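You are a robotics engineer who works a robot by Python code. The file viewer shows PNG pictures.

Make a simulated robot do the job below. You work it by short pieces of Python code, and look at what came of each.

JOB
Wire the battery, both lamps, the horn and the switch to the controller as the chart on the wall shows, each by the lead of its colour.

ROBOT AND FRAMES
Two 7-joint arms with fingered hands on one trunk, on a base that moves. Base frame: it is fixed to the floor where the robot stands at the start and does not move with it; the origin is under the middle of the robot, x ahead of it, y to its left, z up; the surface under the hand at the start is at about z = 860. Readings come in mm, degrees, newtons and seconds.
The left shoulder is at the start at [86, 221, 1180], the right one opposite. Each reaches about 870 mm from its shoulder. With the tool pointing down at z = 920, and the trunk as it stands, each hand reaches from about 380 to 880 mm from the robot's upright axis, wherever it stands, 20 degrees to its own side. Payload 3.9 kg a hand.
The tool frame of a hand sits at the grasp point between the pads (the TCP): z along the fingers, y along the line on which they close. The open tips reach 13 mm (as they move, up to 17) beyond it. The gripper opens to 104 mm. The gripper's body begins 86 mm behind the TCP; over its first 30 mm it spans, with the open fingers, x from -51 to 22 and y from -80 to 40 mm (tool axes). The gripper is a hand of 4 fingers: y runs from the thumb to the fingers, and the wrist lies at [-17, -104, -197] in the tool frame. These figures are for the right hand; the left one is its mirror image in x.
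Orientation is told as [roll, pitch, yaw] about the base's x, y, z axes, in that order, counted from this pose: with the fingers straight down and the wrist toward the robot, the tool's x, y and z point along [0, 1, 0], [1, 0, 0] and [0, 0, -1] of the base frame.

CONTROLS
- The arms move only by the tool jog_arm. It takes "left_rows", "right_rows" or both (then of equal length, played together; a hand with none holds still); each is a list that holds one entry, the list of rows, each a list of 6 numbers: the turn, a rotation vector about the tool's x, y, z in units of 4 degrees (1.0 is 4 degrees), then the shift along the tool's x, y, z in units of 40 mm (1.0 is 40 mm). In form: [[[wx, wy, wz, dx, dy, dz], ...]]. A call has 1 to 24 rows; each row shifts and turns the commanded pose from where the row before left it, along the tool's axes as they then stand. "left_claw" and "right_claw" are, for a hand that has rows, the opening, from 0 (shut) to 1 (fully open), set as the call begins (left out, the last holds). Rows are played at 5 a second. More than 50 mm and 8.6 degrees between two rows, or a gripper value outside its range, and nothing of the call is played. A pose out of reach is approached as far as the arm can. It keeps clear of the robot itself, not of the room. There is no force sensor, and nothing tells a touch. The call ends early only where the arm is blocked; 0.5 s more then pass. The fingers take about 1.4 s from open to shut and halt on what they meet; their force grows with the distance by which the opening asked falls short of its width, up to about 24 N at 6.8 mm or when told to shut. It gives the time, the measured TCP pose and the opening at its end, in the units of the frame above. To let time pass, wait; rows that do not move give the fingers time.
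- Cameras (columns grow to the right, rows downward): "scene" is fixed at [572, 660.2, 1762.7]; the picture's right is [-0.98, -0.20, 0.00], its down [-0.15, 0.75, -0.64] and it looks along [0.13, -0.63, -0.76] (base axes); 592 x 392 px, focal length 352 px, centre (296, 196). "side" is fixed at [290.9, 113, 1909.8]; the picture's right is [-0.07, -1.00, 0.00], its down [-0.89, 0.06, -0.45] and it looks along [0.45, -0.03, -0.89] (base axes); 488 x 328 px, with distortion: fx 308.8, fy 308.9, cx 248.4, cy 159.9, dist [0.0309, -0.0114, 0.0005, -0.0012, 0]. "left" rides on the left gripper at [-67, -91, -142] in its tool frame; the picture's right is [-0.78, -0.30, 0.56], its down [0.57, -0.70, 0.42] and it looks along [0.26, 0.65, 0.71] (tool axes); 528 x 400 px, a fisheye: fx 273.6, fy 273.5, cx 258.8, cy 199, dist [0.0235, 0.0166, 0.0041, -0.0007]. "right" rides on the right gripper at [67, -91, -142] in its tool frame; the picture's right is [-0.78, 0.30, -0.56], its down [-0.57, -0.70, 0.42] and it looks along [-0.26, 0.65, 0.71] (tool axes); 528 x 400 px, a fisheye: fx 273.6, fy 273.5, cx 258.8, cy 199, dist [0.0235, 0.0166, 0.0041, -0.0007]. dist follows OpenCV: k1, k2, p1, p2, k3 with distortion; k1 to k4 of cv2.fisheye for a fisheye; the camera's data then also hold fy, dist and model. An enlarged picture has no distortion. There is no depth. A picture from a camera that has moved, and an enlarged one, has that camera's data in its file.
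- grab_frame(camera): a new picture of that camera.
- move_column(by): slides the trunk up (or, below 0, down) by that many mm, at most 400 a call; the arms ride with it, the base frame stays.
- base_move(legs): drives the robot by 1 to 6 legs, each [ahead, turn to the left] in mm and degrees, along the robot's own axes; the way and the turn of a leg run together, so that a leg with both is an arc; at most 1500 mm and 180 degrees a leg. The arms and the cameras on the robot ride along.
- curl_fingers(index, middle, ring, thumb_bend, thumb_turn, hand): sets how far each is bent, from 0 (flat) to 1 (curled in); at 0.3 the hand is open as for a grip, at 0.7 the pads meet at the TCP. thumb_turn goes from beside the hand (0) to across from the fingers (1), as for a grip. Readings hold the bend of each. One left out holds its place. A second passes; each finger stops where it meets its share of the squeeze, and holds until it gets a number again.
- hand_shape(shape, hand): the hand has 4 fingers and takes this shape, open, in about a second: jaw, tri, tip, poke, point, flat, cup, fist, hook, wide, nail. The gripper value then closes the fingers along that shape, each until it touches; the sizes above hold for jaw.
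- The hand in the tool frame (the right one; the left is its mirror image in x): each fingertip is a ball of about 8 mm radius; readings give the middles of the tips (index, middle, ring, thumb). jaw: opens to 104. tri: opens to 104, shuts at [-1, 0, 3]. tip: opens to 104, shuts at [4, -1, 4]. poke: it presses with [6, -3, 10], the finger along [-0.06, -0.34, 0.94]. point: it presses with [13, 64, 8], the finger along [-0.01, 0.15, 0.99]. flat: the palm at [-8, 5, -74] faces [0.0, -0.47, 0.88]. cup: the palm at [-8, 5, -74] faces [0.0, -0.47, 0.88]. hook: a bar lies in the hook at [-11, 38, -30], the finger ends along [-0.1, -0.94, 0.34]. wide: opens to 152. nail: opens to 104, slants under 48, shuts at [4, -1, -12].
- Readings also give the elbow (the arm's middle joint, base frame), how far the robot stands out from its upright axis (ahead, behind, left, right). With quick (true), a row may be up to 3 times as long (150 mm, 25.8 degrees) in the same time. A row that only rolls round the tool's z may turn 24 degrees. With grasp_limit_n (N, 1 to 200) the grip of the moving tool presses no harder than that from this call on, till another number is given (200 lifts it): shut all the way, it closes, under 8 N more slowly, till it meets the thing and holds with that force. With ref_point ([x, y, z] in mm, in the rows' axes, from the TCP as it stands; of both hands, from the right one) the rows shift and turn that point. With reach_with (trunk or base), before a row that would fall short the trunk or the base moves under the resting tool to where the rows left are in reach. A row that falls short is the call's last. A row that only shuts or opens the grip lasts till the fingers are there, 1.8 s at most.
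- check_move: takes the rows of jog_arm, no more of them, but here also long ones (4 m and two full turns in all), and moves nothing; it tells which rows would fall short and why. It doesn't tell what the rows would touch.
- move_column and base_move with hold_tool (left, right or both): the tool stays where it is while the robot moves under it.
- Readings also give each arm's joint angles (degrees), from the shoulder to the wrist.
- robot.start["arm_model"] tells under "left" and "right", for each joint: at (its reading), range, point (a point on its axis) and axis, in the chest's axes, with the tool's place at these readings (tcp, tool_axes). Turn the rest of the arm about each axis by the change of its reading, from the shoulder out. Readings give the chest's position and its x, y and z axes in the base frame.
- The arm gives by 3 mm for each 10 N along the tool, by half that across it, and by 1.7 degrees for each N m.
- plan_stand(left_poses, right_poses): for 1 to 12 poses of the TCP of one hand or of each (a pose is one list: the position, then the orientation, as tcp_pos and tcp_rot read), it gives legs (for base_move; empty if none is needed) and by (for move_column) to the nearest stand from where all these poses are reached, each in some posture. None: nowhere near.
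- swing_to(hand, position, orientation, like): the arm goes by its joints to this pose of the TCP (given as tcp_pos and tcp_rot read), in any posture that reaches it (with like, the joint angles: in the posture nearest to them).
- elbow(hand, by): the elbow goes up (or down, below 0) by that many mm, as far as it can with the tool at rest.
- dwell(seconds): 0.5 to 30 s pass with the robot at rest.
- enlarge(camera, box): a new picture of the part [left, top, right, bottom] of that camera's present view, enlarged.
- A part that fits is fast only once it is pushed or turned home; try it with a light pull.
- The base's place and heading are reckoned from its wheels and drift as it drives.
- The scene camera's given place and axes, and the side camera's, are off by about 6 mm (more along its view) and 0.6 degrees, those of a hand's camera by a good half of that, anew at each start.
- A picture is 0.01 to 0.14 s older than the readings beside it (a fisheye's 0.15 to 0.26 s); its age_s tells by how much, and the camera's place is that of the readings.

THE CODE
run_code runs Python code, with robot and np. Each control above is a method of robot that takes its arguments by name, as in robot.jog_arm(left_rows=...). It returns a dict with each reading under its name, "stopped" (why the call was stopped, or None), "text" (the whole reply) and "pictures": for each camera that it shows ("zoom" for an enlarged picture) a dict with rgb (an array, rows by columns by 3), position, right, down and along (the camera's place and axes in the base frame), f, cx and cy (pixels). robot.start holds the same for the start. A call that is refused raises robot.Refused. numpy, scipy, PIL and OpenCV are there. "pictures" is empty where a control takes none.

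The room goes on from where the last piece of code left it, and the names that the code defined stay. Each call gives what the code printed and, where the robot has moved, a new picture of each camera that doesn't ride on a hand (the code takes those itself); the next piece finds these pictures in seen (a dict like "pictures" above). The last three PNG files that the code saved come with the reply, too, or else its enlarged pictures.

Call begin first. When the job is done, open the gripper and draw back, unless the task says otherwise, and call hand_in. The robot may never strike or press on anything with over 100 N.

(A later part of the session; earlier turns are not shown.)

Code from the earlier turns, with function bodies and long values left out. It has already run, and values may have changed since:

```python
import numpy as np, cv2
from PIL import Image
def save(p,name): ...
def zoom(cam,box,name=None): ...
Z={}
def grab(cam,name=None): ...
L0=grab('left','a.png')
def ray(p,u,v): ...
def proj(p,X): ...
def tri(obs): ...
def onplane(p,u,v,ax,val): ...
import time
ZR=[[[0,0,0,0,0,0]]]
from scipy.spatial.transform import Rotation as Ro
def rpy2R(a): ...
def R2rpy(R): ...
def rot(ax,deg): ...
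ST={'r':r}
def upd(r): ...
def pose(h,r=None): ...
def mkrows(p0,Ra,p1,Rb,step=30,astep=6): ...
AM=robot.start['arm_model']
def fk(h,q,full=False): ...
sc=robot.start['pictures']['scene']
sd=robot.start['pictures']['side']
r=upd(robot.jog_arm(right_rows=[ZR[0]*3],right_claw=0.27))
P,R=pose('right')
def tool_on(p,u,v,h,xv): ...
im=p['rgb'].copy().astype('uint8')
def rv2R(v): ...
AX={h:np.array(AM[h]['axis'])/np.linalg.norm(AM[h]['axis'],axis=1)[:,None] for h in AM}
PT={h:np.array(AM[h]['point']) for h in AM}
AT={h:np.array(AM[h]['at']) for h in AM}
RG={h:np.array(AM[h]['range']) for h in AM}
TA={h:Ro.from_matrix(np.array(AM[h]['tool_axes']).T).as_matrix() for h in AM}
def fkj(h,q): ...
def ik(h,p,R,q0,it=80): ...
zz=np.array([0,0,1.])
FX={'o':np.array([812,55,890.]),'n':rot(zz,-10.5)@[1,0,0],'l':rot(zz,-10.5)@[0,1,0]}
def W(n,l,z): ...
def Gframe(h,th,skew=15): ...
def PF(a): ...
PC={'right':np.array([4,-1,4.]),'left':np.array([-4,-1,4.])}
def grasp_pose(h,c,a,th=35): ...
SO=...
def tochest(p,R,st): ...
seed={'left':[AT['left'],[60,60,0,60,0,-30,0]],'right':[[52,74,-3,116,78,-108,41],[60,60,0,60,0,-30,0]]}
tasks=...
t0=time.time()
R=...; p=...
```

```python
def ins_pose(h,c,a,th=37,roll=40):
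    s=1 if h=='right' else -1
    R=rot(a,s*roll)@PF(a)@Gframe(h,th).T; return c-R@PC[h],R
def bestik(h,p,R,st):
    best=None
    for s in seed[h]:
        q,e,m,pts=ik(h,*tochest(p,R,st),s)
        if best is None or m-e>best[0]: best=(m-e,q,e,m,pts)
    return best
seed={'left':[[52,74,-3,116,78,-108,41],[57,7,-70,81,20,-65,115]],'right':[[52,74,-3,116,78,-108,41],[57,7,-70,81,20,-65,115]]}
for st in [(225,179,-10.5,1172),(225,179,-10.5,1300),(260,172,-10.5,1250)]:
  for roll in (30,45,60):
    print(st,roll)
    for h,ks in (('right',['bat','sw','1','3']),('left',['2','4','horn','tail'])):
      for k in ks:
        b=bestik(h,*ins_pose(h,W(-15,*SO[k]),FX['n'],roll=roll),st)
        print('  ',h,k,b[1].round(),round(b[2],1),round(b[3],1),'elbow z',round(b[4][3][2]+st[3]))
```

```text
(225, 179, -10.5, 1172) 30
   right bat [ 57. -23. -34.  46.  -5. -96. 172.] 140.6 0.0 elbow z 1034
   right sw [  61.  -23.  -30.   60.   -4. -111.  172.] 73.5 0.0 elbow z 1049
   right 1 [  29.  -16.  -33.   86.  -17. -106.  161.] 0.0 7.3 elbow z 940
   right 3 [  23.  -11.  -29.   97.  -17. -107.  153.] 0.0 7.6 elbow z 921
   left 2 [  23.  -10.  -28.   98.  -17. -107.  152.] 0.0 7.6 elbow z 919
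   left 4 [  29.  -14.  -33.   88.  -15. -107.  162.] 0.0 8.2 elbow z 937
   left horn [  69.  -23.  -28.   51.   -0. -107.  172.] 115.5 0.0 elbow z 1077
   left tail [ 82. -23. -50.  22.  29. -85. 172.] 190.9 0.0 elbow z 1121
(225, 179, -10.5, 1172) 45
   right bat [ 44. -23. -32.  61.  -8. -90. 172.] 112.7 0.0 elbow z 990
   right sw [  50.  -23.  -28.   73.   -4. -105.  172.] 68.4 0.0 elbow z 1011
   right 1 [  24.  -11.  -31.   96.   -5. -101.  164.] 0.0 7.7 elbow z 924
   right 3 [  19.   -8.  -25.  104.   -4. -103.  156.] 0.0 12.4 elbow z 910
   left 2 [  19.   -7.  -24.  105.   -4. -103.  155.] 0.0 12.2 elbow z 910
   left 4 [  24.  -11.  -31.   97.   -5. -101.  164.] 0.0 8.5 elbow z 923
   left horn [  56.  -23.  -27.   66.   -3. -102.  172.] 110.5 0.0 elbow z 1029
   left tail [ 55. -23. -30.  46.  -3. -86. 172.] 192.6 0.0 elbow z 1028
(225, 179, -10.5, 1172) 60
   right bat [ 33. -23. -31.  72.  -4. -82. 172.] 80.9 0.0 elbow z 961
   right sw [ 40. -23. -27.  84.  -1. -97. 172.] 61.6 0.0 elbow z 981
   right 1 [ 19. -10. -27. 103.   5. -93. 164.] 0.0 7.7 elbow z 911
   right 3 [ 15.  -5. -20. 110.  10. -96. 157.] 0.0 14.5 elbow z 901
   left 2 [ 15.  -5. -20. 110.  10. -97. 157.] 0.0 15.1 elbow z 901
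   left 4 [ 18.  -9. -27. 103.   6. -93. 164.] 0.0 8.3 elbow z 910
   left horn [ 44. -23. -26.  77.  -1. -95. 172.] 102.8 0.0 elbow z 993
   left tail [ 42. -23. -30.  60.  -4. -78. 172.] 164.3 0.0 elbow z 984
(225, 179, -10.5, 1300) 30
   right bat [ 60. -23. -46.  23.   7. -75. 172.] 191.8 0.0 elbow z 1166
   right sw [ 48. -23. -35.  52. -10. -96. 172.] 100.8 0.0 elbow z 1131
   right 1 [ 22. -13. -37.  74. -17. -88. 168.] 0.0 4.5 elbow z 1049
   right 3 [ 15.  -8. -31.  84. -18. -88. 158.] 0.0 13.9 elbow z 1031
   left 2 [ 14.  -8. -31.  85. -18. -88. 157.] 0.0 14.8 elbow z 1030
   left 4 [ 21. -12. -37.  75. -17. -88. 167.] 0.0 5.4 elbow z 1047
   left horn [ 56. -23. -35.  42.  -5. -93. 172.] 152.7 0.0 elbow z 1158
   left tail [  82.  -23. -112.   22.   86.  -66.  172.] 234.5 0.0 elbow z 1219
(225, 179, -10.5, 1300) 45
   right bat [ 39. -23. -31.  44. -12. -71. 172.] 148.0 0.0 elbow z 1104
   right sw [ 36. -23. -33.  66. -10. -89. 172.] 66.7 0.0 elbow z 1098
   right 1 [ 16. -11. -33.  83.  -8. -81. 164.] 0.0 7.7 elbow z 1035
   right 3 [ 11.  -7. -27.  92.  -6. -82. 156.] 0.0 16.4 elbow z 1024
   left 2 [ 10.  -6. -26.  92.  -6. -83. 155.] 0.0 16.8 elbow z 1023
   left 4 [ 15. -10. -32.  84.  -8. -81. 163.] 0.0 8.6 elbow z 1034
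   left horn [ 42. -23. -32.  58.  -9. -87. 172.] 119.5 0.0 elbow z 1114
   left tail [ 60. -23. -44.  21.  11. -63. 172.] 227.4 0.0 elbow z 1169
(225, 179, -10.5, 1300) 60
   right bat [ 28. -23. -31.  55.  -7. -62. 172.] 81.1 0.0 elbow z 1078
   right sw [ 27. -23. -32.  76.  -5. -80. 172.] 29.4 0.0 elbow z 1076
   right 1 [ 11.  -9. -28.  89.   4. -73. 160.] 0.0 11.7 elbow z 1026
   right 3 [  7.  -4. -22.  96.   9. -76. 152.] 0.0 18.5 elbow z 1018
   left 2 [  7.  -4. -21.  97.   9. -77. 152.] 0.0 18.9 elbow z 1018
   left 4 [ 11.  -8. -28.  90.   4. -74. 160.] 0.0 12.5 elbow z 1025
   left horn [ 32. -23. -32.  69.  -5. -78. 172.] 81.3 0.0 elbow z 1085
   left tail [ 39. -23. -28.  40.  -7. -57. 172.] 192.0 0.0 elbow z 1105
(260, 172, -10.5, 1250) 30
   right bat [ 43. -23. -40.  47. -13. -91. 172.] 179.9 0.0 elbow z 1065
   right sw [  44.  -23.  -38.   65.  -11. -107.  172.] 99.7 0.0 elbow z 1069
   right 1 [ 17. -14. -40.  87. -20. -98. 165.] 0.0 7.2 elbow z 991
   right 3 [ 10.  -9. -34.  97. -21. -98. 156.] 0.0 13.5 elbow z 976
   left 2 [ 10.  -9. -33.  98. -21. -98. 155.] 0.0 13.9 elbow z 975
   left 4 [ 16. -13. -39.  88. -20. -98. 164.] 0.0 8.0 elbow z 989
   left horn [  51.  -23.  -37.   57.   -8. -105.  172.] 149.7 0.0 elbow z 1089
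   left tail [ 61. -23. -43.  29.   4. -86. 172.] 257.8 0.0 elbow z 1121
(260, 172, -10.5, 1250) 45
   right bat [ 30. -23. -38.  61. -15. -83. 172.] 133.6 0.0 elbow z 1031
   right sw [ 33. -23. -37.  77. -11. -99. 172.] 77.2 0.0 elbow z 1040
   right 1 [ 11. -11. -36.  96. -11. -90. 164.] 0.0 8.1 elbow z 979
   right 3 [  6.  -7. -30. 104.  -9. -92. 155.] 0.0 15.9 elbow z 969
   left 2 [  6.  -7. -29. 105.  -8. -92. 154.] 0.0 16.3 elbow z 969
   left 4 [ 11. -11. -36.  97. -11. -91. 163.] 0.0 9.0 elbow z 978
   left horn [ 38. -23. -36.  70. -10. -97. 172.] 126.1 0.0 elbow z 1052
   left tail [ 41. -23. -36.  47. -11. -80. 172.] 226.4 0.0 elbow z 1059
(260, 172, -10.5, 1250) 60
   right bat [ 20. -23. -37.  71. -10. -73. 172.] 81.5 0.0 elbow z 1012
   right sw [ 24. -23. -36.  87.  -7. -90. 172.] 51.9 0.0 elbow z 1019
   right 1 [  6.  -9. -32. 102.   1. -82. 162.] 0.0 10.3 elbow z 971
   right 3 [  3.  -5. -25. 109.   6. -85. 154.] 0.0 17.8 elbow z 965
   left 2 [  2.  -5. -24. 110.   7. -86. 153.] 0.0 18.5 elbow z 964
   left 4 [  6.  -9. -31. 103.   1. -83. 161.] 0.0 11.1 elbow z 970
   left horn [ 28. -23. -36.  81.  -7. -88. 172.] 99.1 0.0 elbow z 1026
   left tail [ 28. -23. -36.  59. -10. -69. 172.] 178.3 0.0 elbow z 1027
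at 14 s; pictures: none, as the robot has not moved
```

```python
seed={'left':[[52,74,-3,116,78,-108,41],[57,7,-70,81,20,-65,115],[60,60,-40,90,60,-60,0]],'right':[[52,74,-3,116,78,-108,41],[57,7,-70,81,20,-65,115],[60,60,-40,90,60,-60,0]]}
def gp(h,c,a,th,roll=0,skew=15):
    s=1 if h=='right' else -1
    R=rot(a,s*roll)@PF(a)@Gframe2(h,th,skew).T; return c-R@PC[h],R
def Gframe2(h,th,skew=15):
    s=1 if h=='right' else -1
    gx=np.array([s*np.cos(np.radians(skew)),-np.sin(np.radians(skew)),0])
    t=np.radians(th); a=-np.cos(t)*gx+np.sin(t)*zz; up=-np.sin(t)*gx-np.cos(t)*zz
    return np.column_stack([a,np.cross(up,a),up])
tasks=[('right','pkb',gp('right',W(-61,-245,868),-FX['l'],42)),('right','pkg',gp('right',W(-174,-305,868),-FX['l'],42)),('right','pkw',gp('right',W(-216,-205,868),-FX['l'],42))]+[('right',k,gp('right',W(-15,*SO[k]),FX['n'],42)) for k in ['2','4','horn','tail']]
tasks+=[('left','pkr',gp('left',W(-85,275,868),FX['l'],42)),('left','pkg',gp('left',W(-171,207,868),FX['l'],42)),('left','pkw',gp('left',W(-212,305,868),FX['l'],42))]+[('left',k,gp('left',W(-15,*SO[k]),FX['n'],42)) for k in ['bat','sw','1','3']]
for st in [(0,0,0,1172),(120,0,0,1172),(130,170,-10.5,1172),(130,170,-10.5,1300)]:
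    print(st)
    for h,k,(p,R) in tasks:
        b=bestik(h,p,R,st)
        print('  ',h,k,b[1].round(),round(b[2],1),round(b[3],1),'elbow z',round(b[4][3][2]+st[3]),'wrist z',round(b[4][5][2]+st[3]))
```

```text
(0, 0, 0, 1172)
   right pkb [ 78.  22. -98.  58.  40. -92.  76.] 0.0 23.2 elbow z 1123 wrist z 1013
   right pkg [  93.   41. -118.  102.   53.  -96.  101.] 0.0 18.9 elbow z 1220 wrist z 1013
   right pkw [ 104.   21. -123.   96.   73.  -94.  109.] 0.0 20.9 elbow z 1246 wrist z 1013
   right 2 [ 77.  11. -90.  43.  37. -16.  14.] 0.0 34.4 elbow z 1109 wrist z 1034
   right 4 [ 74.  28. -89.  61.  26. -16.  23.] 0.0 51.1 elbow z 1116 wrist z 1034
   right horn [ 50.  50. -42.  92.  55. -40. -31.] 0.0 51.7 elbow z 1080 wrist z 1139
   right tail [ 65.  63. -89.  82.  17.  -1.  26.] 0.0 58.2 elbow z 1148 wrist z 1034
   left pkr [ 62.  42. -79.  60.  16. -61.  53.] 0.0 54.3 elbow z 1094 wrist z 1013
   left pkg [ 60.  54. -83.  91.  13. -78.  64.] 0.0 36.7 elbow z 1110 wrist z 1013
   left pkw [ 51.  68. -77.  96.  10. -69.  62.] 0.0 46.4 elbow z 1121 wrist z 1013
   left bat [  61.   32.  -13.   32.   91.  -66. -118.] 63.2 29.7 elbow z 1094 wrist z 1039
   left sw [  72.   34.  -17.   27.   91.  -68. -112.] 21.5 24.9 elbow z 1152 wrist z 1139
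   left 1 [ 59.  29. -34.  49.  94. -46. -98.] 0.0 47.1 elbow z 1073 wrist z 1035
   left 3 [ 60.  29. -46.  58.  92. -37. -85.] 0.0 52.4 elbow z 1073 wrist z 1035
(120, 0, 0, 1172)
   right pkb [  97.   33. -120.   99.   59.  -95.  103.] 0.0 19.7 elbow z 1227 wrist z 1013
   right pkg [ -0.  -5. -30. 106. -65. -96.  25.] 0.0 18.4 elbow z 885 wrist z 1012
   right pkw [ 118.   16. -127.  119.   86.  -90.  128.] 0.0 20.2 elbow z 1305 wrist z 1013
   right 2 [ 70.  30. -87.  84.  10. -36.  36.] 0.0 53.3 elbow z 1105 wrist z 1035
   right 4 [ 67.  43. -87.  95.   6. -34.  37.] 0.0 49.1 elbow z 1111 wrist z 1035
   right horn [ 67.  82. -81. 120.  27. -22.  20.] 0.0 23.9 elbow z 1205 wrist z 1139
   right tail [ 48.  80. -76. 108.  -9.  -9.  43.] 0.0 36.1 elbow z 1152 wrist z 1035
   left pkr [ 55.  63. -80.  97.  11. -75.  63.] 0.0 39.8 elbow z 1116 wrist z 1013
   left pkg [ 54.  67. -85. 118.   8. -90.  72.] 0.0 24.8 elbow z 1124 wrist z 1013
   left pkw [ 10.  66. -39. 118.  -7. -78.  49.] 0.0 25.8 elbow z 1046 wrist z 1013
   left bat [  36.   49.  -18.   72.  100.  -58. -103.] 0.0 57.2 elbow z 1042 wrist z 1037
   left sw [ 41.  57. -20.  84. 100. -58. -87.] 0.0 57.5 elbow z 1081 wrist z 1140
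   left 1 [ 67.  63. -92.  86.   1.  14.  33.] 0.0 55.0 elbow z 1155 wrist z 1035
   left 3 [ 70.  58. -94.  90.   1.   4.  34.] 0.0 53.3 elbow z 1152 wrist z 1035
(130, 170, -10.5, 1172)
   right pkb [  76.   48. -101.   98.   30.  -93.   82.] 0.0 21.7 elbow z 1157 wrist z 1013
   right pkg [  65.   68.  -99.  124.   18. -101.   86.] 0.0 14.3 elbow z 1156 wrist z 1013
   right pkw [ -1.  -1. -34. 109. -61. -92.  22.] 0.0 22.4 elbow z 883 wrist z 1012
   right 2 [ 70.  42. -90.  90.   9. -21.  33.] 0.0 54.2 elbow z 1125 wrist z 1034
   right 4 [ 67.  53. -90.  95.   7. -15.  32.] 0.0 49.3 elbow z 1134 wrist z 1034
   right horn [ 31.  59. -23. 108.  74. -46. -54.] 0.0 36.4 elbow z 1059 wrist z 1139
   right tail [ 56.  77. -84.  90.   4.  15.  29.] 0.0 54.4 elbow z 1161 wrist z 1034
   left pkr [ 68.  58. -96. 105.  22. -93.  79.] 0.0 22.0 elbow z 1147 wrist z 1013
   left pkg [ 11.  13. -36. 105. -44. -98.  29.] 0.0 16.7 elbow z 897 wrist z 1013
   left pkw [  2.  36. -34. 121. -30. -97.  35.] 0.0 18.0 elbow z 929 wrist z 1013
   left bat [ 56.  77. -84.  90.   4.  15.  29.] 0.0 54.0 elbow z 1163 wrist z 1037
   left sw [ 30.  59. -20. 106.  77. -47. -57.] 0.0 37.5 elbow z 1058 wrist z 1140
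   left 1 [ 65.  61. -89.  96.   5.  -9.  32.] 0.0 47.6 elbow z 1143 wrist z 1035
   left 3 [ 68.  51. -90.  94.   8. -16.  32.] 0.0 50.0 elbow z 1132 wrist z 1035
(130, 170, -10.5, 1300)
   right pkb [ 34.  24. -58.  70. -17. -85.  60.] 0.0 30.0 elbow z 1086 wrist z 1013
   right pkg [ 10.  34. -47.  96. -30. -87.  54.] 0.0 27.8 elbow z 1056 wrist z 1013
   right pkw [ -2.   8. -39.  93. -56. -86.  44.] 0.0 29.3 elbow z 1011 wrist z 1013
   right 2 [ 56.  29. -86.  66. -25. -10.  53.] 0.0 52.3 elbow z 1164 wrist z 1035
   right 4 [ 50.  39. -80.  71. -30.  -4.  52.] 0.0 61.7 elbow z 1161 wrist z 1035
   right horn [ 53.  71. -80.  90.  -3.   9.  33.] 0.0 54.3 elbow z 1261 wrist z 1139
   right tail [ 32.  56. -58.  67. -23.  23.  33.] 0.0 65.1 elbow z 1162 wrist z 1034
   left pkr [ 28.  33. -56.  79. -17. -84.  59.] 0.0 31.2 elbow z 1085 wrist z 1013
   left pkg [  9.  16. -42.  89. -43. -88.  48.] 0.0 27.3 elbow z 1023 wrist z 1013
   left pkw [  2.  38. -45. 103. -32. -86.  55.] 0.0 28.5 elbow z 1061 wrist z 1013
   left bat [ 32.  56. -59.  68. -23.  22.  33.] 0.0 65.6 elbow z 1163 wrist z 1037
   left sw [ 51.  72. -79.  89.  -3.  11.  32.] 0.0 55.4 elbow z 1263 wrist z 1140
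   left 1 [ 44.  45. -73.  73. -31.   2.  49.] 0.0 67.6 elbow z 1157 wrist z 1035
   left 3 [ 51.  37. -81.  70. -29.  -5.  53.] 0.0 60.1 elbow z 1162 wrist z 1035
at 14 s; pictures: none, as the robot has not moved
```

```python
tgt=W(-750,10,0); print(tgt)
hd=np.degrees(np.arctan2(tgt[1],tgt[0])); dist=np.hypot(tgt[0],tgt[1]); print(hd,dist)
for st in [(tgt[0],tgt[1],-10.5,1260)]:
    for h,k,(p,R) in tasks:
        b=bestik(h,p,R,st)
        print('  ',h,k,b[1].round(),round(b[2],1),round(b[3],1),'elbow z',round(b[4][3][2]+st[3]))
zoom('scene',[330,0,592,392],'a.png')
grab('left','b.png')
```

```text
[ 76.38 201.51   0.  ]
69.24100693878998 215.49950991247823
   right pkb [ 45.  27. -62.  63.  -6. -81.  58.] 0.0 34.0 elbow z 1085
   right pkg [ 23.  42. -53.  94. -16. -88.  56.] 0.0 26.9 elbow z 1059
   right pkw [ 10.  14. -39.  92. -44. -90.  41.] 0.0 25.2 elbow z 983
   right 2 [ 62.  29. -88.  59. -10.  -3.  44.] 0.0 51.8 elbow z 1152
   right 4 [ 58.  38. -84.  64. -11.   2.  41.] 0.0 61.2 elbow z 1153
   right horn [ 37.  52. -32.  87.  83. -39. -72.] 0.0 57.4 elbow z 1136
   right tail [ 33.  43. -26.  69.  94. -40. -98.] 0.0 66.4 elbow z 1100
   left pkr [ 40.  30. -60.  71.  -9. -84.  58.] 0.0 31.3 elbow z 1076
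   left pkg [ 22.  16. -45.  83. -33. -92.  47.] 0.0 22.7 elbow z 1006
   left pkw [ 15.  37. -47.  99. -25. -91.  51.] 0.0 24.2 elbow z 1029
   left bat [ 36.  47. -37.  74.  94. -31. -89.] 0.0 69.6 elbow z 1114
   left sw [ 39.  52. -36.  88.  80. -36. -67.] 0.0 55.9 elbow z 1140
   left 1 [ 57.  40. -83.  64. -11.   3.  40.] 0.0 62.5 elbow z 1153
   left 3 [ 61.  31. -87.  60. -10.  -2.  44.] 0.0 54.1 elbow z 1152
at 14 s; pictures: a.png, b.png
```

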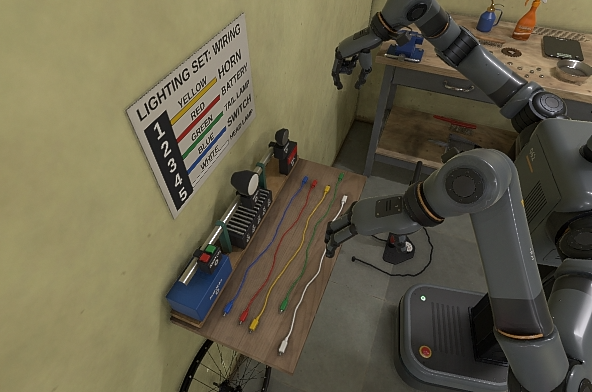

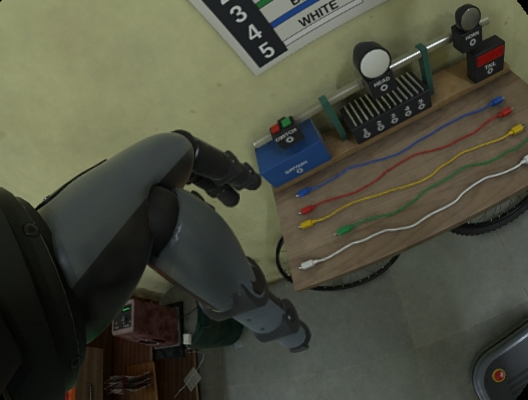

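```python
pa=zoom('side',[0,120,160,328],'a.png')
pb=zoom('left',[60,280,260,400],'b.png')
for uv in [(78,205),(50,230),(0,222),(27,176)]:
    print(uv,[onplane(sd,*uv,2,z).round() for z in (0,450,900,1100)])
for uv in [(182,357),(160,355),(112,335),(185,400),(125,297)]:
    print(uv,[onplane(L0,*uv,2,z).round() for z in (0,450,900,1100)])
```

```text
(78, 205) [array([1010., 1157.,    0.]), array([841., 911., 450.]), array([671., 665., 900.]), array([ 596.,  556., 1100.])]
(50, 230) [array([ 860., 1296.,    0.]), array([ 726., 1018.,  450.]), array([592., 739., 900.]), array([ 532.,  615., 1100.])]
(0, 222) [array([ 933., 1612.,    0.]), array([ 782., 1258.,  450.]), array([630., 905., 900.]), array([ 563.,  748., 1100.])]
(27, 176) [array([1239., 1528.,    0.]), array([1016., 1195.,  450.]), array([792., 861., 900.]), array([ 693.,  713., 1100.])]
(182, 357) [array([ 904., 1769.,    0.]), array([ 750., 1275.,  450.]), array([596., 782., 900.]), array([ 528.,  563., 1100.])]
(160, 355) [array([ 989., 2019.,    0.]), array([ 807., 1444.,  450.]), array([626., 870., 900.]), array([ 545.,  615., 1100.])]
(112, 335) [array([1390., 2768.,    0.]), array([1078., 1951.,  450.]), array([ 767., 1134.,  900.]), array([ 629.,  771., 1100.])]
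(185, 400) [array([ 598., 1831.,    0.]), array([ 543., 1318.,  450.]), array([488., 804., 900.]), array([ 464.,  576., 1100.])]
(125, 297) [array([1698., 2469.,    0.]), array([1287., 1749.,  450.]), array([ 876., 1028.,  900.]), array([ 693.,  708., 1100.])]
at 14 s; pictures: a.png, b.png
```

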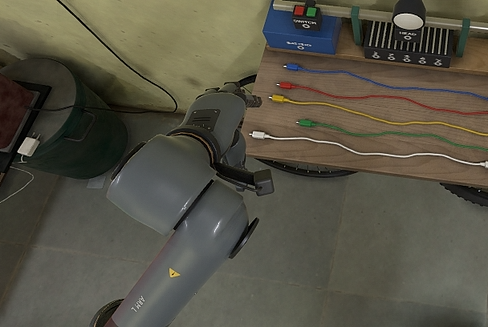

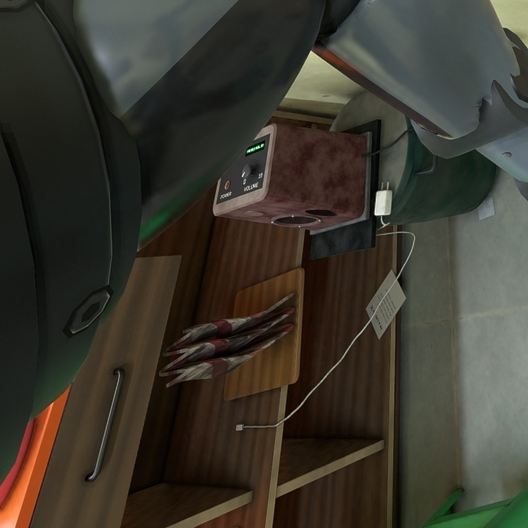

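```python
def jog(h,rows,claw=None,**kw):
    r=None
    for i in range(0,len(rows),24):
        a={h+'_rows':[rows[i:i+24]]}
        if claw is not None and i==0: a[h+'_claw']=float(claw)
        r=upd(robot.jog_arm(**a,**kw))
        if r.get('stopped'): break
    return r
def goto(h,p,R=None,step=30,astep=6,claw=None,fix=0,verbose=True,**kw):
    p=np.array(p,float); p0,Ra=pose(h); R=Ra if R is None else R
    r=jog(h,mkrows(p0,Ra,p,R,step,astep),claw,**kw)
    for i in range(fix):
        p0,Ra=pose(h)
        if r.get('stopped') or (np.linalg.norm(p0-p)<0.35 and np.degrees(Ro.from_matrix(Ra.T@R).magnitude())<0.25): break
        if np.linalg.norm(p0-p)>8: break
        r=jog(h,mkrows(p0,Ra,p,R,step,astep))
    p0,Ra=pose(h); e=p0-p; ea=np.degrees(Ro.from_matrix(Ra.T@R).magnitude())
    if verbose or np.linalg.norm(e)>3: print(h,'err',e.round(1),round(ea,2),'q',np.round(r[h+'_joint angles']),'elbow',np.round(r[h+'_elbow']))
    return r
r=upd(robot.move_column(by=90))
r=upd(robot.hand_shape(shape='tip',hand='left'))
p,R=pose('left'); goto('left',[480,200,p[2]],R,claw=0.27)
p,R=pose('right'); goto('right',[500,-160,p[2]-30],R)
r=upd(robot.base_move(legs=[[0,45],[285,0],[0,-55.5],[-120,0]])); print(r['text'])
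```

```text
left err [ 1.  -0.6 -2.1] 0.1 q [  71.   81.  -23.  128.   88. -102.   62.] elbow [ 230.  469. 1331.]
right err [-1.2  0.5  0.8] 0.1 q [  85.   75.  -37.  103.  -97.  101. -135.] elbow [ 260. -437. 1362.]
time_s: 27.2
left_tcp_pos: [592.5, 337.0, 1336.2]
left_tcp_rot: [0.0, 0.0, -10.1]
left_finger_gap: 26.7
left_shape: tip
left_bend: [0.59, 0.93, 0.95, 0.6, 1.0]
left_fingertips: [[-9.4, 20.1, 4.2], [10.5, -4.3, -46.4], [29.3, -7.2, -54.5], [0.2, -22.1, 3.2]]
left_joint angles: [70.6, 80.8, -23.1, 128.4, 88.3, -102.3, 62.0]
left_elbow: [392.2, 644.5, 1333.6]
right_tcp_pos: [547.3, -21.4, 1341.6]
right_tcp_rot: [0.0, 0.0, -10.1]
right_finger_gap: 26.6
right_shape: tip
right_bend: [0.6, 0.93, 0.95, 0.6, 1.0]
right_fingertips: [[9.6, 20.9, 3.7], [-11.7, -3.2, -45.7], [-29.9, -7.1, -53.8], [0.3, -22.9, 3.1]]
right_joint angles: [85.4, 74.9, -36.9, 102.8, -96.7, 100.9, -134.7]
right_elbow: [263.2, -255.8, 1362.2]
trunk travel left (down, up): [-717.0, 223.0]
robot x, y, heading: [80.3, 227.0, -10.3]
stands out: [548.0, 243.0, 540.0, 514.0]
chest position: [83.8, 225.4, 1264.3]
chest axes: [[0.9844, -0.1761, -0.0008], [0.1761, 0.9844, -0.0001], [0.0008, 0.0, 1.0]]
at 27 s; pictures: scene, side
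```

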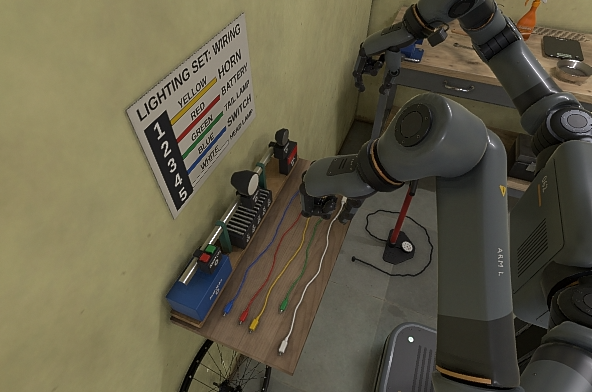

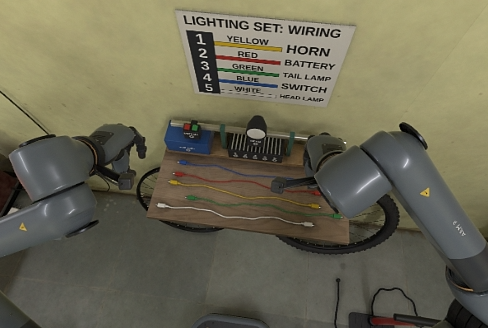

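```python
def stand():
    r=ST['r']; return np.array(r['chest position'],float),np.array(r['chest axes'],float).T
def toF(X):
    d=np.array(X,float)-np.array([FX['o'][0],FX['o'][1],0]); return np.stack([d@FX['n'],d@FX['l'],d@zz],-1)
def ikw(h,p,R,q0,it=60):
    c,A=stand(); return ik(h,A.T@(p-c),A.T@R,q0,it)
pr=W(-270,-170,1280); Rr=rpy2R([0,0,10])
q,e,m,pts=ikw('right',pr,Rr,[60,60,-20,110,80,-100,30]); print(q,e,m)
r=upd(robot.swing_to(hand='right',position=[float(x) for x in pr],orientation=[0,0,10],like=[float(x) for x in q])); print(r['text'])
grab('left','a.png');grab('right','b.png')
```

```text
[ 52.95  94.26 -15.92 132.94  97.78 -78.98  39.66] 5.652436081334578e-13 11.057726543384803
time_s: 35.5
left_tcp_pos: [590.7, 336.4, 1336.6]
left_tcp_rot: [0.0, 0.1, -10.1]
left_finger_gap: 26.7
left_shape: tip
left_bend: [0.59, 0.93, 0.95, 0.6, 1.0]
left_fingertips: [[-9.4, 20.1, 4.2], [10.5, -4.3, -46.4], [29.3, -7.2, -54.5], [0.2, -22.1, 3.2]]
left_joint angles: [71.4, 80.8, -23.5, 127.9, 88.7, -102.5, 61.9]
left_elbow: [390.3, 641.6, 1333.0]
right_tcp_pos: [515.6, -63.6, 1279.7]
right_tcp_rot: [-0.2, -0.3, 10.2]
right_finger_gap: 26.7
right_shape: tip
right_bend: [0.6, 0.93, 0.95, 0.6, 1.0]
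right_fingertips: [[9.6, 20.9, 3.7], [-11.7, -3.2, -45.7], [-29.9, -7.1, -53.8], [0.3, -22.9, 3.1]]
right_joint angles: [52.9, 93.3, -15.2, 132.5, 97.4, -80.0, 39.4]
right_elbow: [156.6, -289.1, 1329.6]
trunk travel left (down, up): [-717.0, 223.0]
robot x, y, heading: [80.4, 227.0, -10.3]
stands out: [529.0, 243.0, 539.0, 560.0]
chest position: [82.8, 225.3, 1260.9]
chest axes: [[0.9844, -0.1761, -0.0001], [0.1761, 0.9844, 0.0001], [0.0001, -0.0001, 1.0]]
at 35 s; pictures: scene, side, a.png, b.png
```

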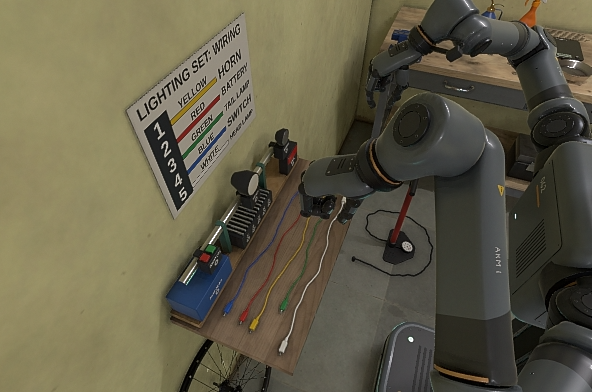

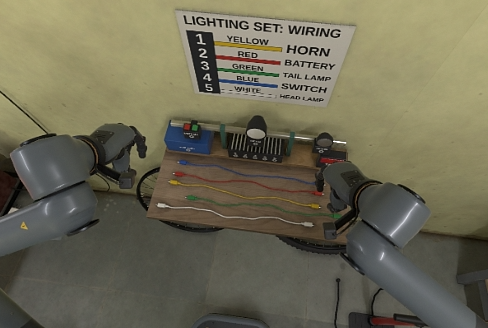

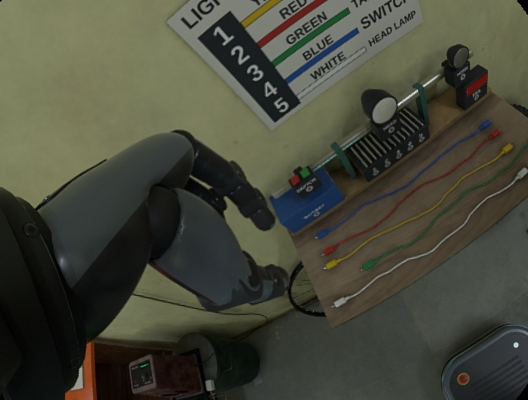

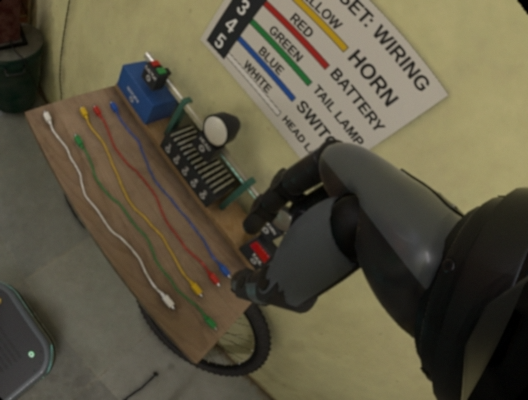

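```python
CT={'left':np.array([-67,-91,-142.]),'right':np.array([67,-91,-142.])}
def zoom_at(cam,full,X,half=36):
    u,v=proj(full,X); H,Wd=full['rgb'].shape[:2]
    l=int(round(min(max(u-half,0),Wd-2*half))); t=int(round(min(max(v-half,0),H-2*half)))
    r=robot.enlarge(camera=cam,box=[l,t,l+2*half,t+2*half]); return r['pictures']['zoom']
def projN(p,X):
    d=X-p['position']; z=d@p['along']
    return np.stack([p['f']*(d@p['right'])/z+p['cx'],p['f']*(d@p['down'])/z+p['cy']],-1)
def rectify(p,O,ex,ey,hx,hy,res):
    xs=np.arange(-hx,hx+1e-6,res); ys=np.arange(-hy,hy+1e-6,res)
    G=O+xs[None,:,None]*ex+ys[:,None,None]*ey
    uv=projN(p,G).astype('float32')
    return cv2.remap(p['rgb'].astype('uint8'),uv[...,0],uv[...,1],cv2.INTER_CUBIC)
SK={k:W(0,*v) for k,v in SO.items()}
def mosaic(ims,cols,name,sc=1):
    h=max(i.shape[0] for i in ims); w=max(i.shape[1] for i in ims); rows=(len(ims)+cols-1)//cols
    M=np.zeros((rows*h,cols*w,3),'uint8')
    for i,im in enumerate(ims): M[i//cols*h:i//cols*h+im.shape[0],i%cols*w:i%cols*w+im.shape[1]]=im
    if sc!=1: M=cv2.resize(M,None,fx=sc,fy=sc,interpolation=cv2.INTER_CUBIC if sc>1 else cv2.INTER_AREA)
    Image.fromarray(M).save(name)
t0=time.time()
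F=grab('left'); ims=[]
for k in SK:
    p=zoom_at('left',F,SK[k]); ims.append(rectify(p,SK[k],-FX['l'],-zz,24,24,0.2))
print(time.time()-t0,p['f'],p['rgb'].shape)
mosaic(ims,5,'a.png')
F=grab('right'); ims=[]
for k in SK:
    p=zoom_at('right',F,SK[k]); ims.append(rectify(p,SK[k],-FX['l'],-zz,24,24,0.2))
mosaic(ims,5,'b.png')
```

```text
16.702244758605957 844.1 (528, 528, 3)
at 35 s; pictures: a.png, b.png
```

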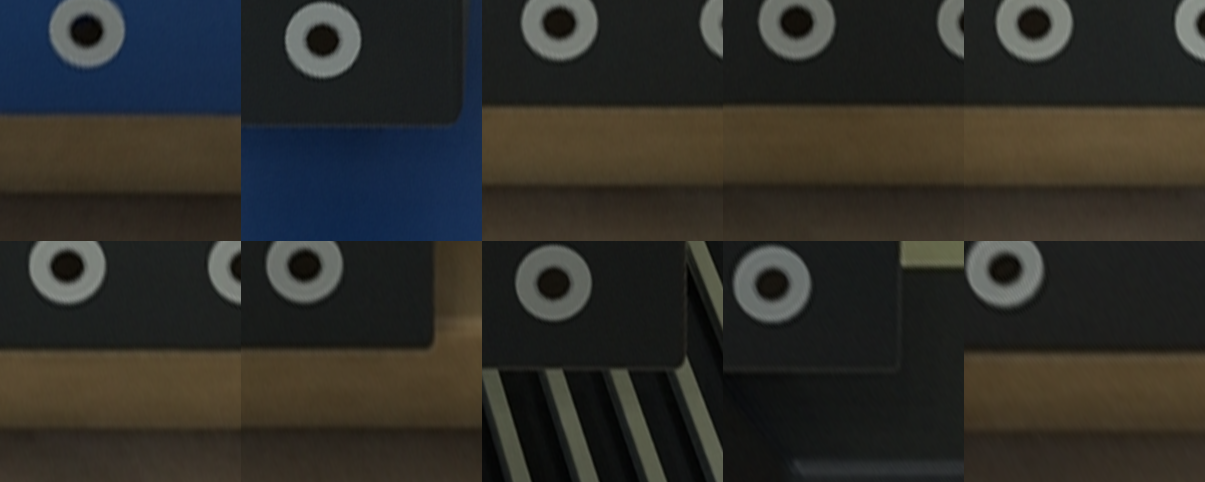

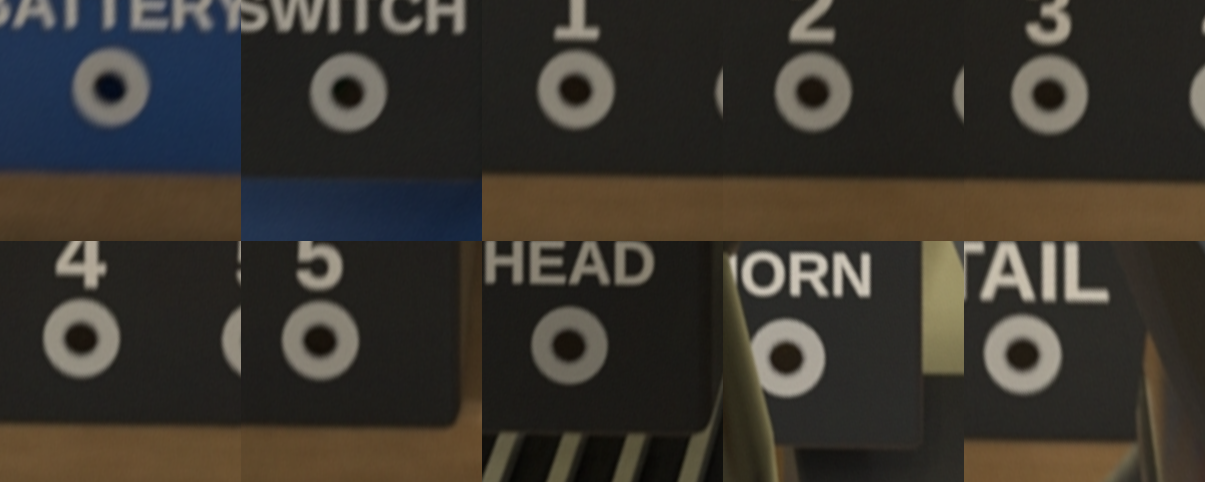

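```python
RES=0.2
def ring_tpl(res=RES,ro=7.6,ri=3.2,hw=9.0):
    xs=np.arange(-hw,hw+1e-6,res); rr=np.hypot(xs[None],xs[:,None])
    t=np.clip((ro-rr)/0.6+0.5,0,1)*np.clip((rr-ri)/0.8+0.5,0,1)
    return t.astype('float32'),(rr<=hw).astype('float32')
TPL,TM=ring_tpl()
def find_ring(p,X,search=8):
    hx=search+9.0
    im=rectify(p,X,-FX['l'],-zz,hx,hx,RES); g=im[...,0].astype('float32')*0.6+im[...,1]*0.4
    m=cv2.matchTemplate(g.astype('float32'),TPL,cv2.TM_CCOEFF_NORMED,mask=TM); m=np.nan_to_num(m,nan=-1,posinf=-1,neginf=-1)
    j,i=np.unravel_index(m.argmax(),m.shape); s=m[j,i]
    if not(0<i<m.shape[1]-1 and 0<j<m.shape[0]-1): return None,0,im
    di=0.5*(m[j,i-1]-m[j,i+1])/(m[j,i-1]-2*s+m[j,i+1]); dj=0.5*(m[j-1,i]-m[j+1,i])/(m[j-1,i]-2*s+m[j+1,i])
    Y=X-FX['l']*((i+di)*RES-search)-zz*((j+dj)*RES-search)
    return Y,float(s),im
HM={'left':np.array([(0,170),(80,160),(130,130),(185,118),(245,160),(290,220),(300,290),(260,318),(200,320),(150,290),(100,350),(80,400),(0,400)],'int32')}
HM['right']=np.array([(518-x if x>0 else 528,y) for x,y in HM['left']],'int32')
def campose(h,p,R):
    s=1 if h=='right' else -1
    A=np.array([[-0.7755,s*0.2965,-s*0.5574],[-s*0.5728,-0.7016,0.4238],[-s*0.2654,0.6479,0.7139]])
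    c=dict(position=p+R@CT[h],right=R@A[0],down=R@A[1],along=R@A[2],f=273.6,fy=273.5,cx=258.8,cy=199.,dist=L0['dist'],model='fisheye'); return c
def visible(h,c,X,mg=14):
    if (X-c['position'])@c['along']<20: return False
    u,v=proj(c,X)
    if not(mg<u<528-mg and mg<v<400-mg): return False
    return cv2.pointPolygonTest(HM[h],(float(u),float(v)),True)<-6
c=campose('right',*pose('right')); print({k:(np.array(c[k])-F[k]).round(4) for k in ['position','right','down','along']})
HS=np.array([(9,20,4,8),(10,28,-6,9),(11,35,-30,10),(12,34,-52,10),(12,33,-75,12),(0,-22,3,8),(2,-32,-10,9),(5,-40,-42,13),(5,-32,-75,16),
(-11,16,-32,9),(-11,-4,-32,9),(-33,14,-36,9),(-31,-8,-40,9),(-11,35,-75,12),(-36,33,-78,12),(2,5,-95,22),(-28,5,-95,22),(2,-30,-110,22),(-28,-30,-110,22),
(-17,-58,-137,45),(-17,-80,-165,50),(-17,-104,-197,62),(70,-99,-151,22),(40,-85,-150,15)],float)
def spheres(h,p,R,q=None):
    S=HS.copy()
    if h=='left': S[:,0]*=-1
    out=np.c_[p+S[:,:3]@R.T,S[:,3]]
    if q is not None:
        c,A=stand(); pts=fkj(h,q)[3]@A.T+c
        ex=[np.r_[pts[3]+t*(pts[5]-pts[3]),62] for t in np.linspace(0,0.9,7)]+[np.r_[pts[1]+t*(pts[3]-pts[1]),65] for t in np.linspace(0.3,0.9,4)]
        out=np.vstack([out,ex])
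    return out
TZ=860.
def boxd(F,lo,hi):
    d=np.maximum(np.maximum(np.array(lo)-F,F-np.array(hi)),0); return np.linalg.norm(d,axis=1)
def clearance(S):
    F=toF(S[:,:3])
    return dict(table=(boxd(F,(-270,-360,800),(200,360,TZ))-S[:,3]).min(),dev=(boxd(F,(-3,-345,800),(200,345,1095))-S[:,3]).min(),wall=(85-F[:,0]-S[:,3]).min())
def gapS(A,B): return (np.linalg.norm(A[:,None,:3]-B[None,:,:3],axis=2)-A[:,None,3]-B[None,:,3]).min()
OTH={'left':'right','right':'left'}
def curS(h): return spheres(h,*pose(h),ST['r'][h+'_joint angles'])
def pathcheck(h,p1,R1,p0=None,Ra=None,q=None,n=8):
    if p0 is None: p0,Ra=pose(h)
    q=np.array(ST['r'][h+'_joint angles']) if q is None else q
    rv=Ro.from_matrix(Ra.T@R1).as_rotvec(); So=curS(OTH[h]); res=dict(table=1e9,dev=1e9,wall=1e9,arm=1e9,err=0,marg=1e9)
    for t in np.linspace(0,1,n+1)[1:]:
        p=p0+t*(p1-p0); R=Ra@rv2R(rv*t); q,e,m,_=ikw(h,p,R,q,it=14)
        S=spheres(h,p,R,q); c=clearance(S); c['arm']=gapS(S,So); c['marg']=m
        for k in c: res[k]=min(res[k],c[k])
        res['err']=max(res['err'],e)
    return {k:round(float(v)) for k,v in res.items()},q
OBS=[]
def survey(h,search=8,keys=None,store=True):
    F=grab(h); n=0; out={}
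    ks=[k for k in (keys or SK) if h not in HM or visible(h,F,SK[k])]
    groups=[[k] for k in ks if k not in '12345']
    cs=[k for k in ks if k in '12345']
    if cs:
        uv=np.array([proj(F,SK[k]) for k in cs])
        if np.ptp(uv,axis=0).max()<70: groups.append(cs)
        else: groups+=[g for g in (cs[:3],cs[3:]) if g]
    for g in groups:
        X=np.mean([SK[k] for k in g],0); uv=np.array([proj(F,SK[k]) for k in g])
        half=int(max(36,np.ptp(uv,axis=0).max()/2+(search+10)*F['f']/np.linalg.norm(X-F['position'])))
        p=zoom_at(h,F,X,half)
        for k in g:
            Y,s,im=find_ring(p,SK[k],search)
            if s>0.9:
                d=Y-p['position']; d=np.array([d@p['right'],d@p['down'],d@p['along']]); d/=np.linalg.norm(d)
                o=dict(cam=h,k=k,d=d,C=np.array(p['position']),A=np.column_stack([p['right'],p['down'],p['along']]),s=s,view=len(VIEWS))
                if store: OBS.append(o)
                out[k]=(toF(Y)-toF(SK[k]))[1:].round(1).tolist()+[round(s,2)]
    if store: VIEWS.append(dict(cam=h,r=ST['r'],F=F))
    return out
VIEWS=[]
print(survey('left',22)); print(survey('right',14))
```

```text
{'position': array([-0.44,  0.88, -0.71]), 'right': array([-0.,  0.,  0.]), 'down': array([ 0., -0., -0.]), 'along': array([ 0., -0.,  0.])}
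{'bat': [6.7, 18.1, 0.96], 'sw': [7.7, 16.1, 0.98], 'head': [9.8, 15.7, 0.98], 'horn': [14.3, 15.4, 0.97], 'tail': [15.9, 18.6, 0.97], '1': [8.6, 19.8, 0.98], '2': [9.3, 19.6, 0.98], '3': [10.0, 19.5, 0.98], '4': [10.8, 19.4, 0.98], '5': [11.4, 19.2, 0.98]}
{'bat': [2.0, 6.6, 0.94], 'sw': [2.7, 5.6, 0.97], 'head': [6.6, 3.2, 0.98], '1': [5.3, 6.2, 0.97], '2': [6.2, 5.6, 0.97], '3': [7.0, 5.1, 0.97], '4': [7.8, 4.7, 0.97], '5': [8.5, 4.1, 0.96]}
at 35 s; pictures: 080_zoom.png, 081_zoom.png, 082_zoom.png
```

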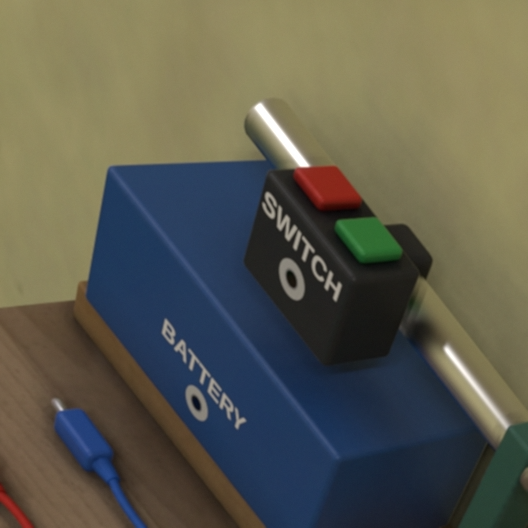

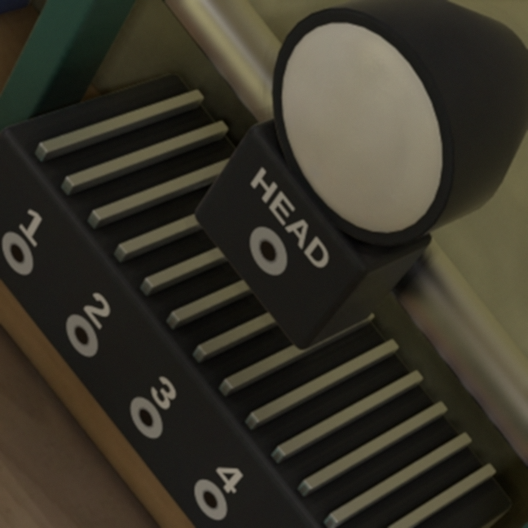

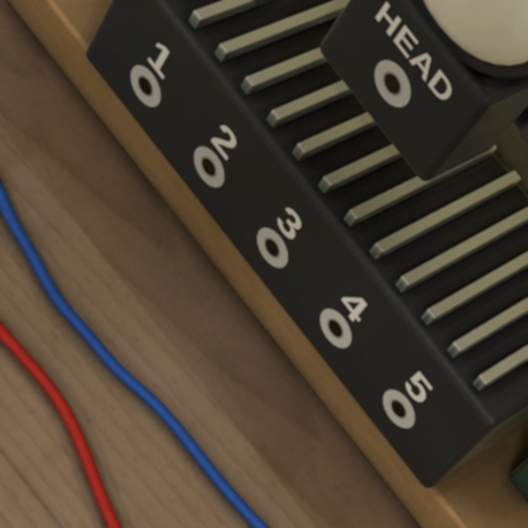

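```python
for k in SK: SK[k]=SK[k]+FX['l']*9+zz*8
def tiny(): Image.fromarray(np.zeros((8,8,3),'uint8')).save('t.png')
rng=np.random.default_rng(1)
def sample_views(h,N=6):
    s=1 if h=='right' else -1
    Ra=rpy2R([0,0,-10.5]); Rb=gp(h,np.zeros(3),FX['n'],45)[1]; rv=Ro.from_matrix(Ra.T@Rb).as_rotvec()
    out=[]; p0,Rp=pose(h); q=np.array(ST['r'][h+'_joint angles'])
    for t in np.linspace(0.0,1.1,N):
        best=None
        for i in range(400):
            R=rv2R(rng.normal(size=3)*0.22)@Ra@rv2R(rv*t)
            p=W(rng.uniform(-260,-90),s*rng.uniform(-330,60),rng.uniform(960,1130))
            S=spheres(h,p,R); c=clearance(S)
            if min(c.values())<55: continue
            cam=campose(h,p,R); vis=[k for k in SK if visible(h,cam,SK[k],30)]
            sco=sum(300/np.linalg.norm(SK[k]-cam['position'])*(1.0 if k in '12345' else 1.5) for k in vis)*rng.uniform(0.6,1)
            if best is None or sco>best[0]:
                res,q1=pathcheck(h,p,R,p0,Rp,q,n=4)
                if min(res['table'],res['dev'],res['wall'],res['arm'])>45 and res['err']<2 and res['marg']>12: best=(sco,p,R,q1,vis,res)
        if best:
            _,p0,Rp,q,vis,res=best; out.append((p0,Rp)); print(toF(p0).round(),R2rpy(Rp).round(),vis,res,q.round())
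    return out
t0=time.time(); VR=sample_views('right',7); print(time.time()-t0)
```

```text
[-123.  -84. 1022.] [ 32.  21. -19.] ['bat', 'sw', '1', '2', '3', '4', 'head', 'horn'] {'table': 148, 'dev': 58, 'wall': 146, 'arm': 266, 'err': 0, 'marg': 14} [ 48.  59. -47. 104.  71. -62.  75.]
[-121.  -40. 1003.] [  1. -24.  -9.] ['bat', 'sw', '1', '2', '3', '4', 'head', 'tail'] {'table': 123, 'dev': 67, 'wall': 155, 'arm': 268, 'err': 0, 'marg': 30} [ 47.  52. -69. 113.   1. -65.  87.]
[-100.  -82.  999.] [-15. -23.  14.] ['bat', '1', '2', '3', '4', '5', 'head', 'horn', 'tail'] {'table': 120, 'dev': 70, 'wall': 158, 'arm': 295, 'err': 0, 'marg': 32} [ 50.  61. -72. 110.   2. -48.  70.]
[-113.  -61. 1106.] [-25.  -3.  35.] ['bat', 'sw', '1', '2', '3', '4', '5', 'head', 'horn'] {'table': 148, 'dev': 75, 'wall': 163, 'arm': 256, 'err': 0, 'marg': 27} [ 77.  65. -77. 116.  49. -55.  30.]
[-96. -80. 981.] [-32. -33.  40.] ['bat', 'sw', '1', '2', '3', '4', '5', 'head', 'horn'] {'table': 99, 'dev': 76, 'wall': 164, 'arm': 286, 'err': 0, 'marg': 27} [ 29.  55. -55. 100. -34. -21.  69.]
[-111. -135. 1022.] [-40. -30.  60.] ['bat', 'sw', '1', '2', '3', '4', '5', 'head', 'horn'] {'table': 110, 'dev': 81, 'wall': 169, 'arm': 397, 'err': 0, 'marg': 43} [ 21.  63. -40. 100. -39.   7.  66.]
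[ -94. -161. 1102.] [-62. -18.  64.] ['sw', '1', '2', '3', '4', '5', 'head', 'horn', 'tail'] {'table': 162, 'dev': 78, 'wall': 166, 'arm': 388, 'err': 0, 'marg': 36} [ 34.  78. -51. 108. -45.  -9.  65.]
5.145144462585449
at 35 s; pictures: none, as the robot has not moved
```

```python
fs=[]
for p,R in VR:
    r=goto('right',p,R,step=35,astep=7)
    if r.get('stopped'): break
    upd(robot.dwell(seconds=0.6))
    print(survey('right',12)); fs.append(VIEWS[-1]['F']['rgb'])
mosaic(fs,3,'a.png')
```

```text
right err [-0.2  0.8 -0.5] 0.35 q [ 45.  56. -44. 103.  69. -64.  74.] elbow [ 274. -238. 1176.]
{'bat': [3.3, -8.2, 0.94], 'sw': [3.8, -8.0, 0.94], 'head': [5.1, -8.3, 0.97], 'horn': [7.5, -8.7, 0.97], '1': [4.2, -7.0, 0.96], '2': [4.6, -7.2, 0.96], '3': [4.9, -7.3, 0.96], '4': [5.3, -7.4, 0.96]}
right err [ 2.5 -1.2 -0.2] 0.4 q [ 45.  50. -67. 112.  -1. -65.  85.] elbow [ 282. -217. 1142.]
{'bat': [-5.8, -1.6, 0.98], 'sw': [-4.6, -3.2, 0.99], 'head': [-0.2, -2.9, 0.97], 'tail': [5.8, -0.0, 0.98], '1': [-2.4, 0.2, 0.99], '2': [-1.4, 0.2, 0.99], '3': [-0.5, 0.2, 0.99], '4': [0.2, 0.1, 0.98]}
right err [-1.9 -0.5 -0.7] 0.31 q [ 48.  60. -70. 110.   2. -48.  68.] elbow [ 264. -247. 1184.]
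{'bat': [-8.7, -0.3, 0.97], 'head': [-1.1, -2.6, 0.98], 'tail': [6.8, 0.4, 0.99], '1': [-3.7, 1.2, 0.98], '2': [-2.4, 1.1, 0.99], '3': [-1.2, 1.0, 0.99], '4': [-0.2, 1.0, 0.99], '5': [0.8, 0.9, 0.98]}
right err [-0.1  0.8 -0.1] 0.14 q [ 75.  65. -74. 116.  49. -56.  29.] elbow [ 304. -238. 1290.]
{'bat': [-6.9, 2.5, 0.97], 'sw': [-4.9, -0.1, 0.97], 'head': [0.9, -0.0, 0.98], 'horn': [8.3, 0.0, 0.99], 'tail': [9.8, 3.8, 0.99], '1': [-2.0, 4.2, 0.98], '2': [-0.8, 4.2, 0.99], '3': [0.4, 4.2, 0.99], '4': [1.7, 4.0, 0.99], '5': [2.8, 4.0, 0.99]}
right err [0.2 1.3 1.8] 0.19 q [ 26.  53. -52. 100. -32. -20.  64.] elbow [ 212. -232. 1103.]
{'bat': [-9.0, 2.0, 0.97], 'sw': [-7.3, -0.8, 0.97], 'head': [-0.3, -0.3, 0.96], 'horn': [7.7, 0.1, 0.98], '1': [-3.3, 3.9, 0.98], '2': [-1.8, 3.9, 0.98], '3': [-0.5, 3.9, 0.98], '4': [0.9, 3.8, 0.98], '5': [2.1, 3.8, 0.98]}
right err [-1.6 -1.5 -1.9] 0.34 q [ 20.  64. -41. 100. -34.   6.  60.] elbow [ 171. -269. 1140.]
{'bat': [-8.6, 4.2, 0.96], 'sw': [-6.8, 1.3, 0.98], 'head': [1.0, 1.3, 0.98], 'horn': [9.6, 1.2, 0.98], '1': [-2.3, 5.8, 0.98], '2': [-0.8, 5.7, 0.98], '3': [0.7, 5.6, 0.98], '4': [2.3, 5.4, 0.98], '5': [3.7, 5.3, 0.98]}
right err [ 0.4 -1.3  0.8] 0.3 q [ 30.  76. -47. 108. -39.  -9.  56.] elbow [ 177. -288. 1207.]
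{'sw': [-10.8, 4.2, 0.97], 'head': [-2.0, 4.0, 0.98], 'horn': [7.7, 3.8, 0.98], 'tail': [9.7, 7.7, 0.99], '1': [-5.7, 9.1, 0.98], '2': [-3.9, 9.0, 0.98], '3': [-2.3, 8.9, 0.98], '4': [-0.6, 8.6, 0.98], '5': [1.0, 8.5, 0.98]}
at 50 s; pictures: scene, side, a.png
```

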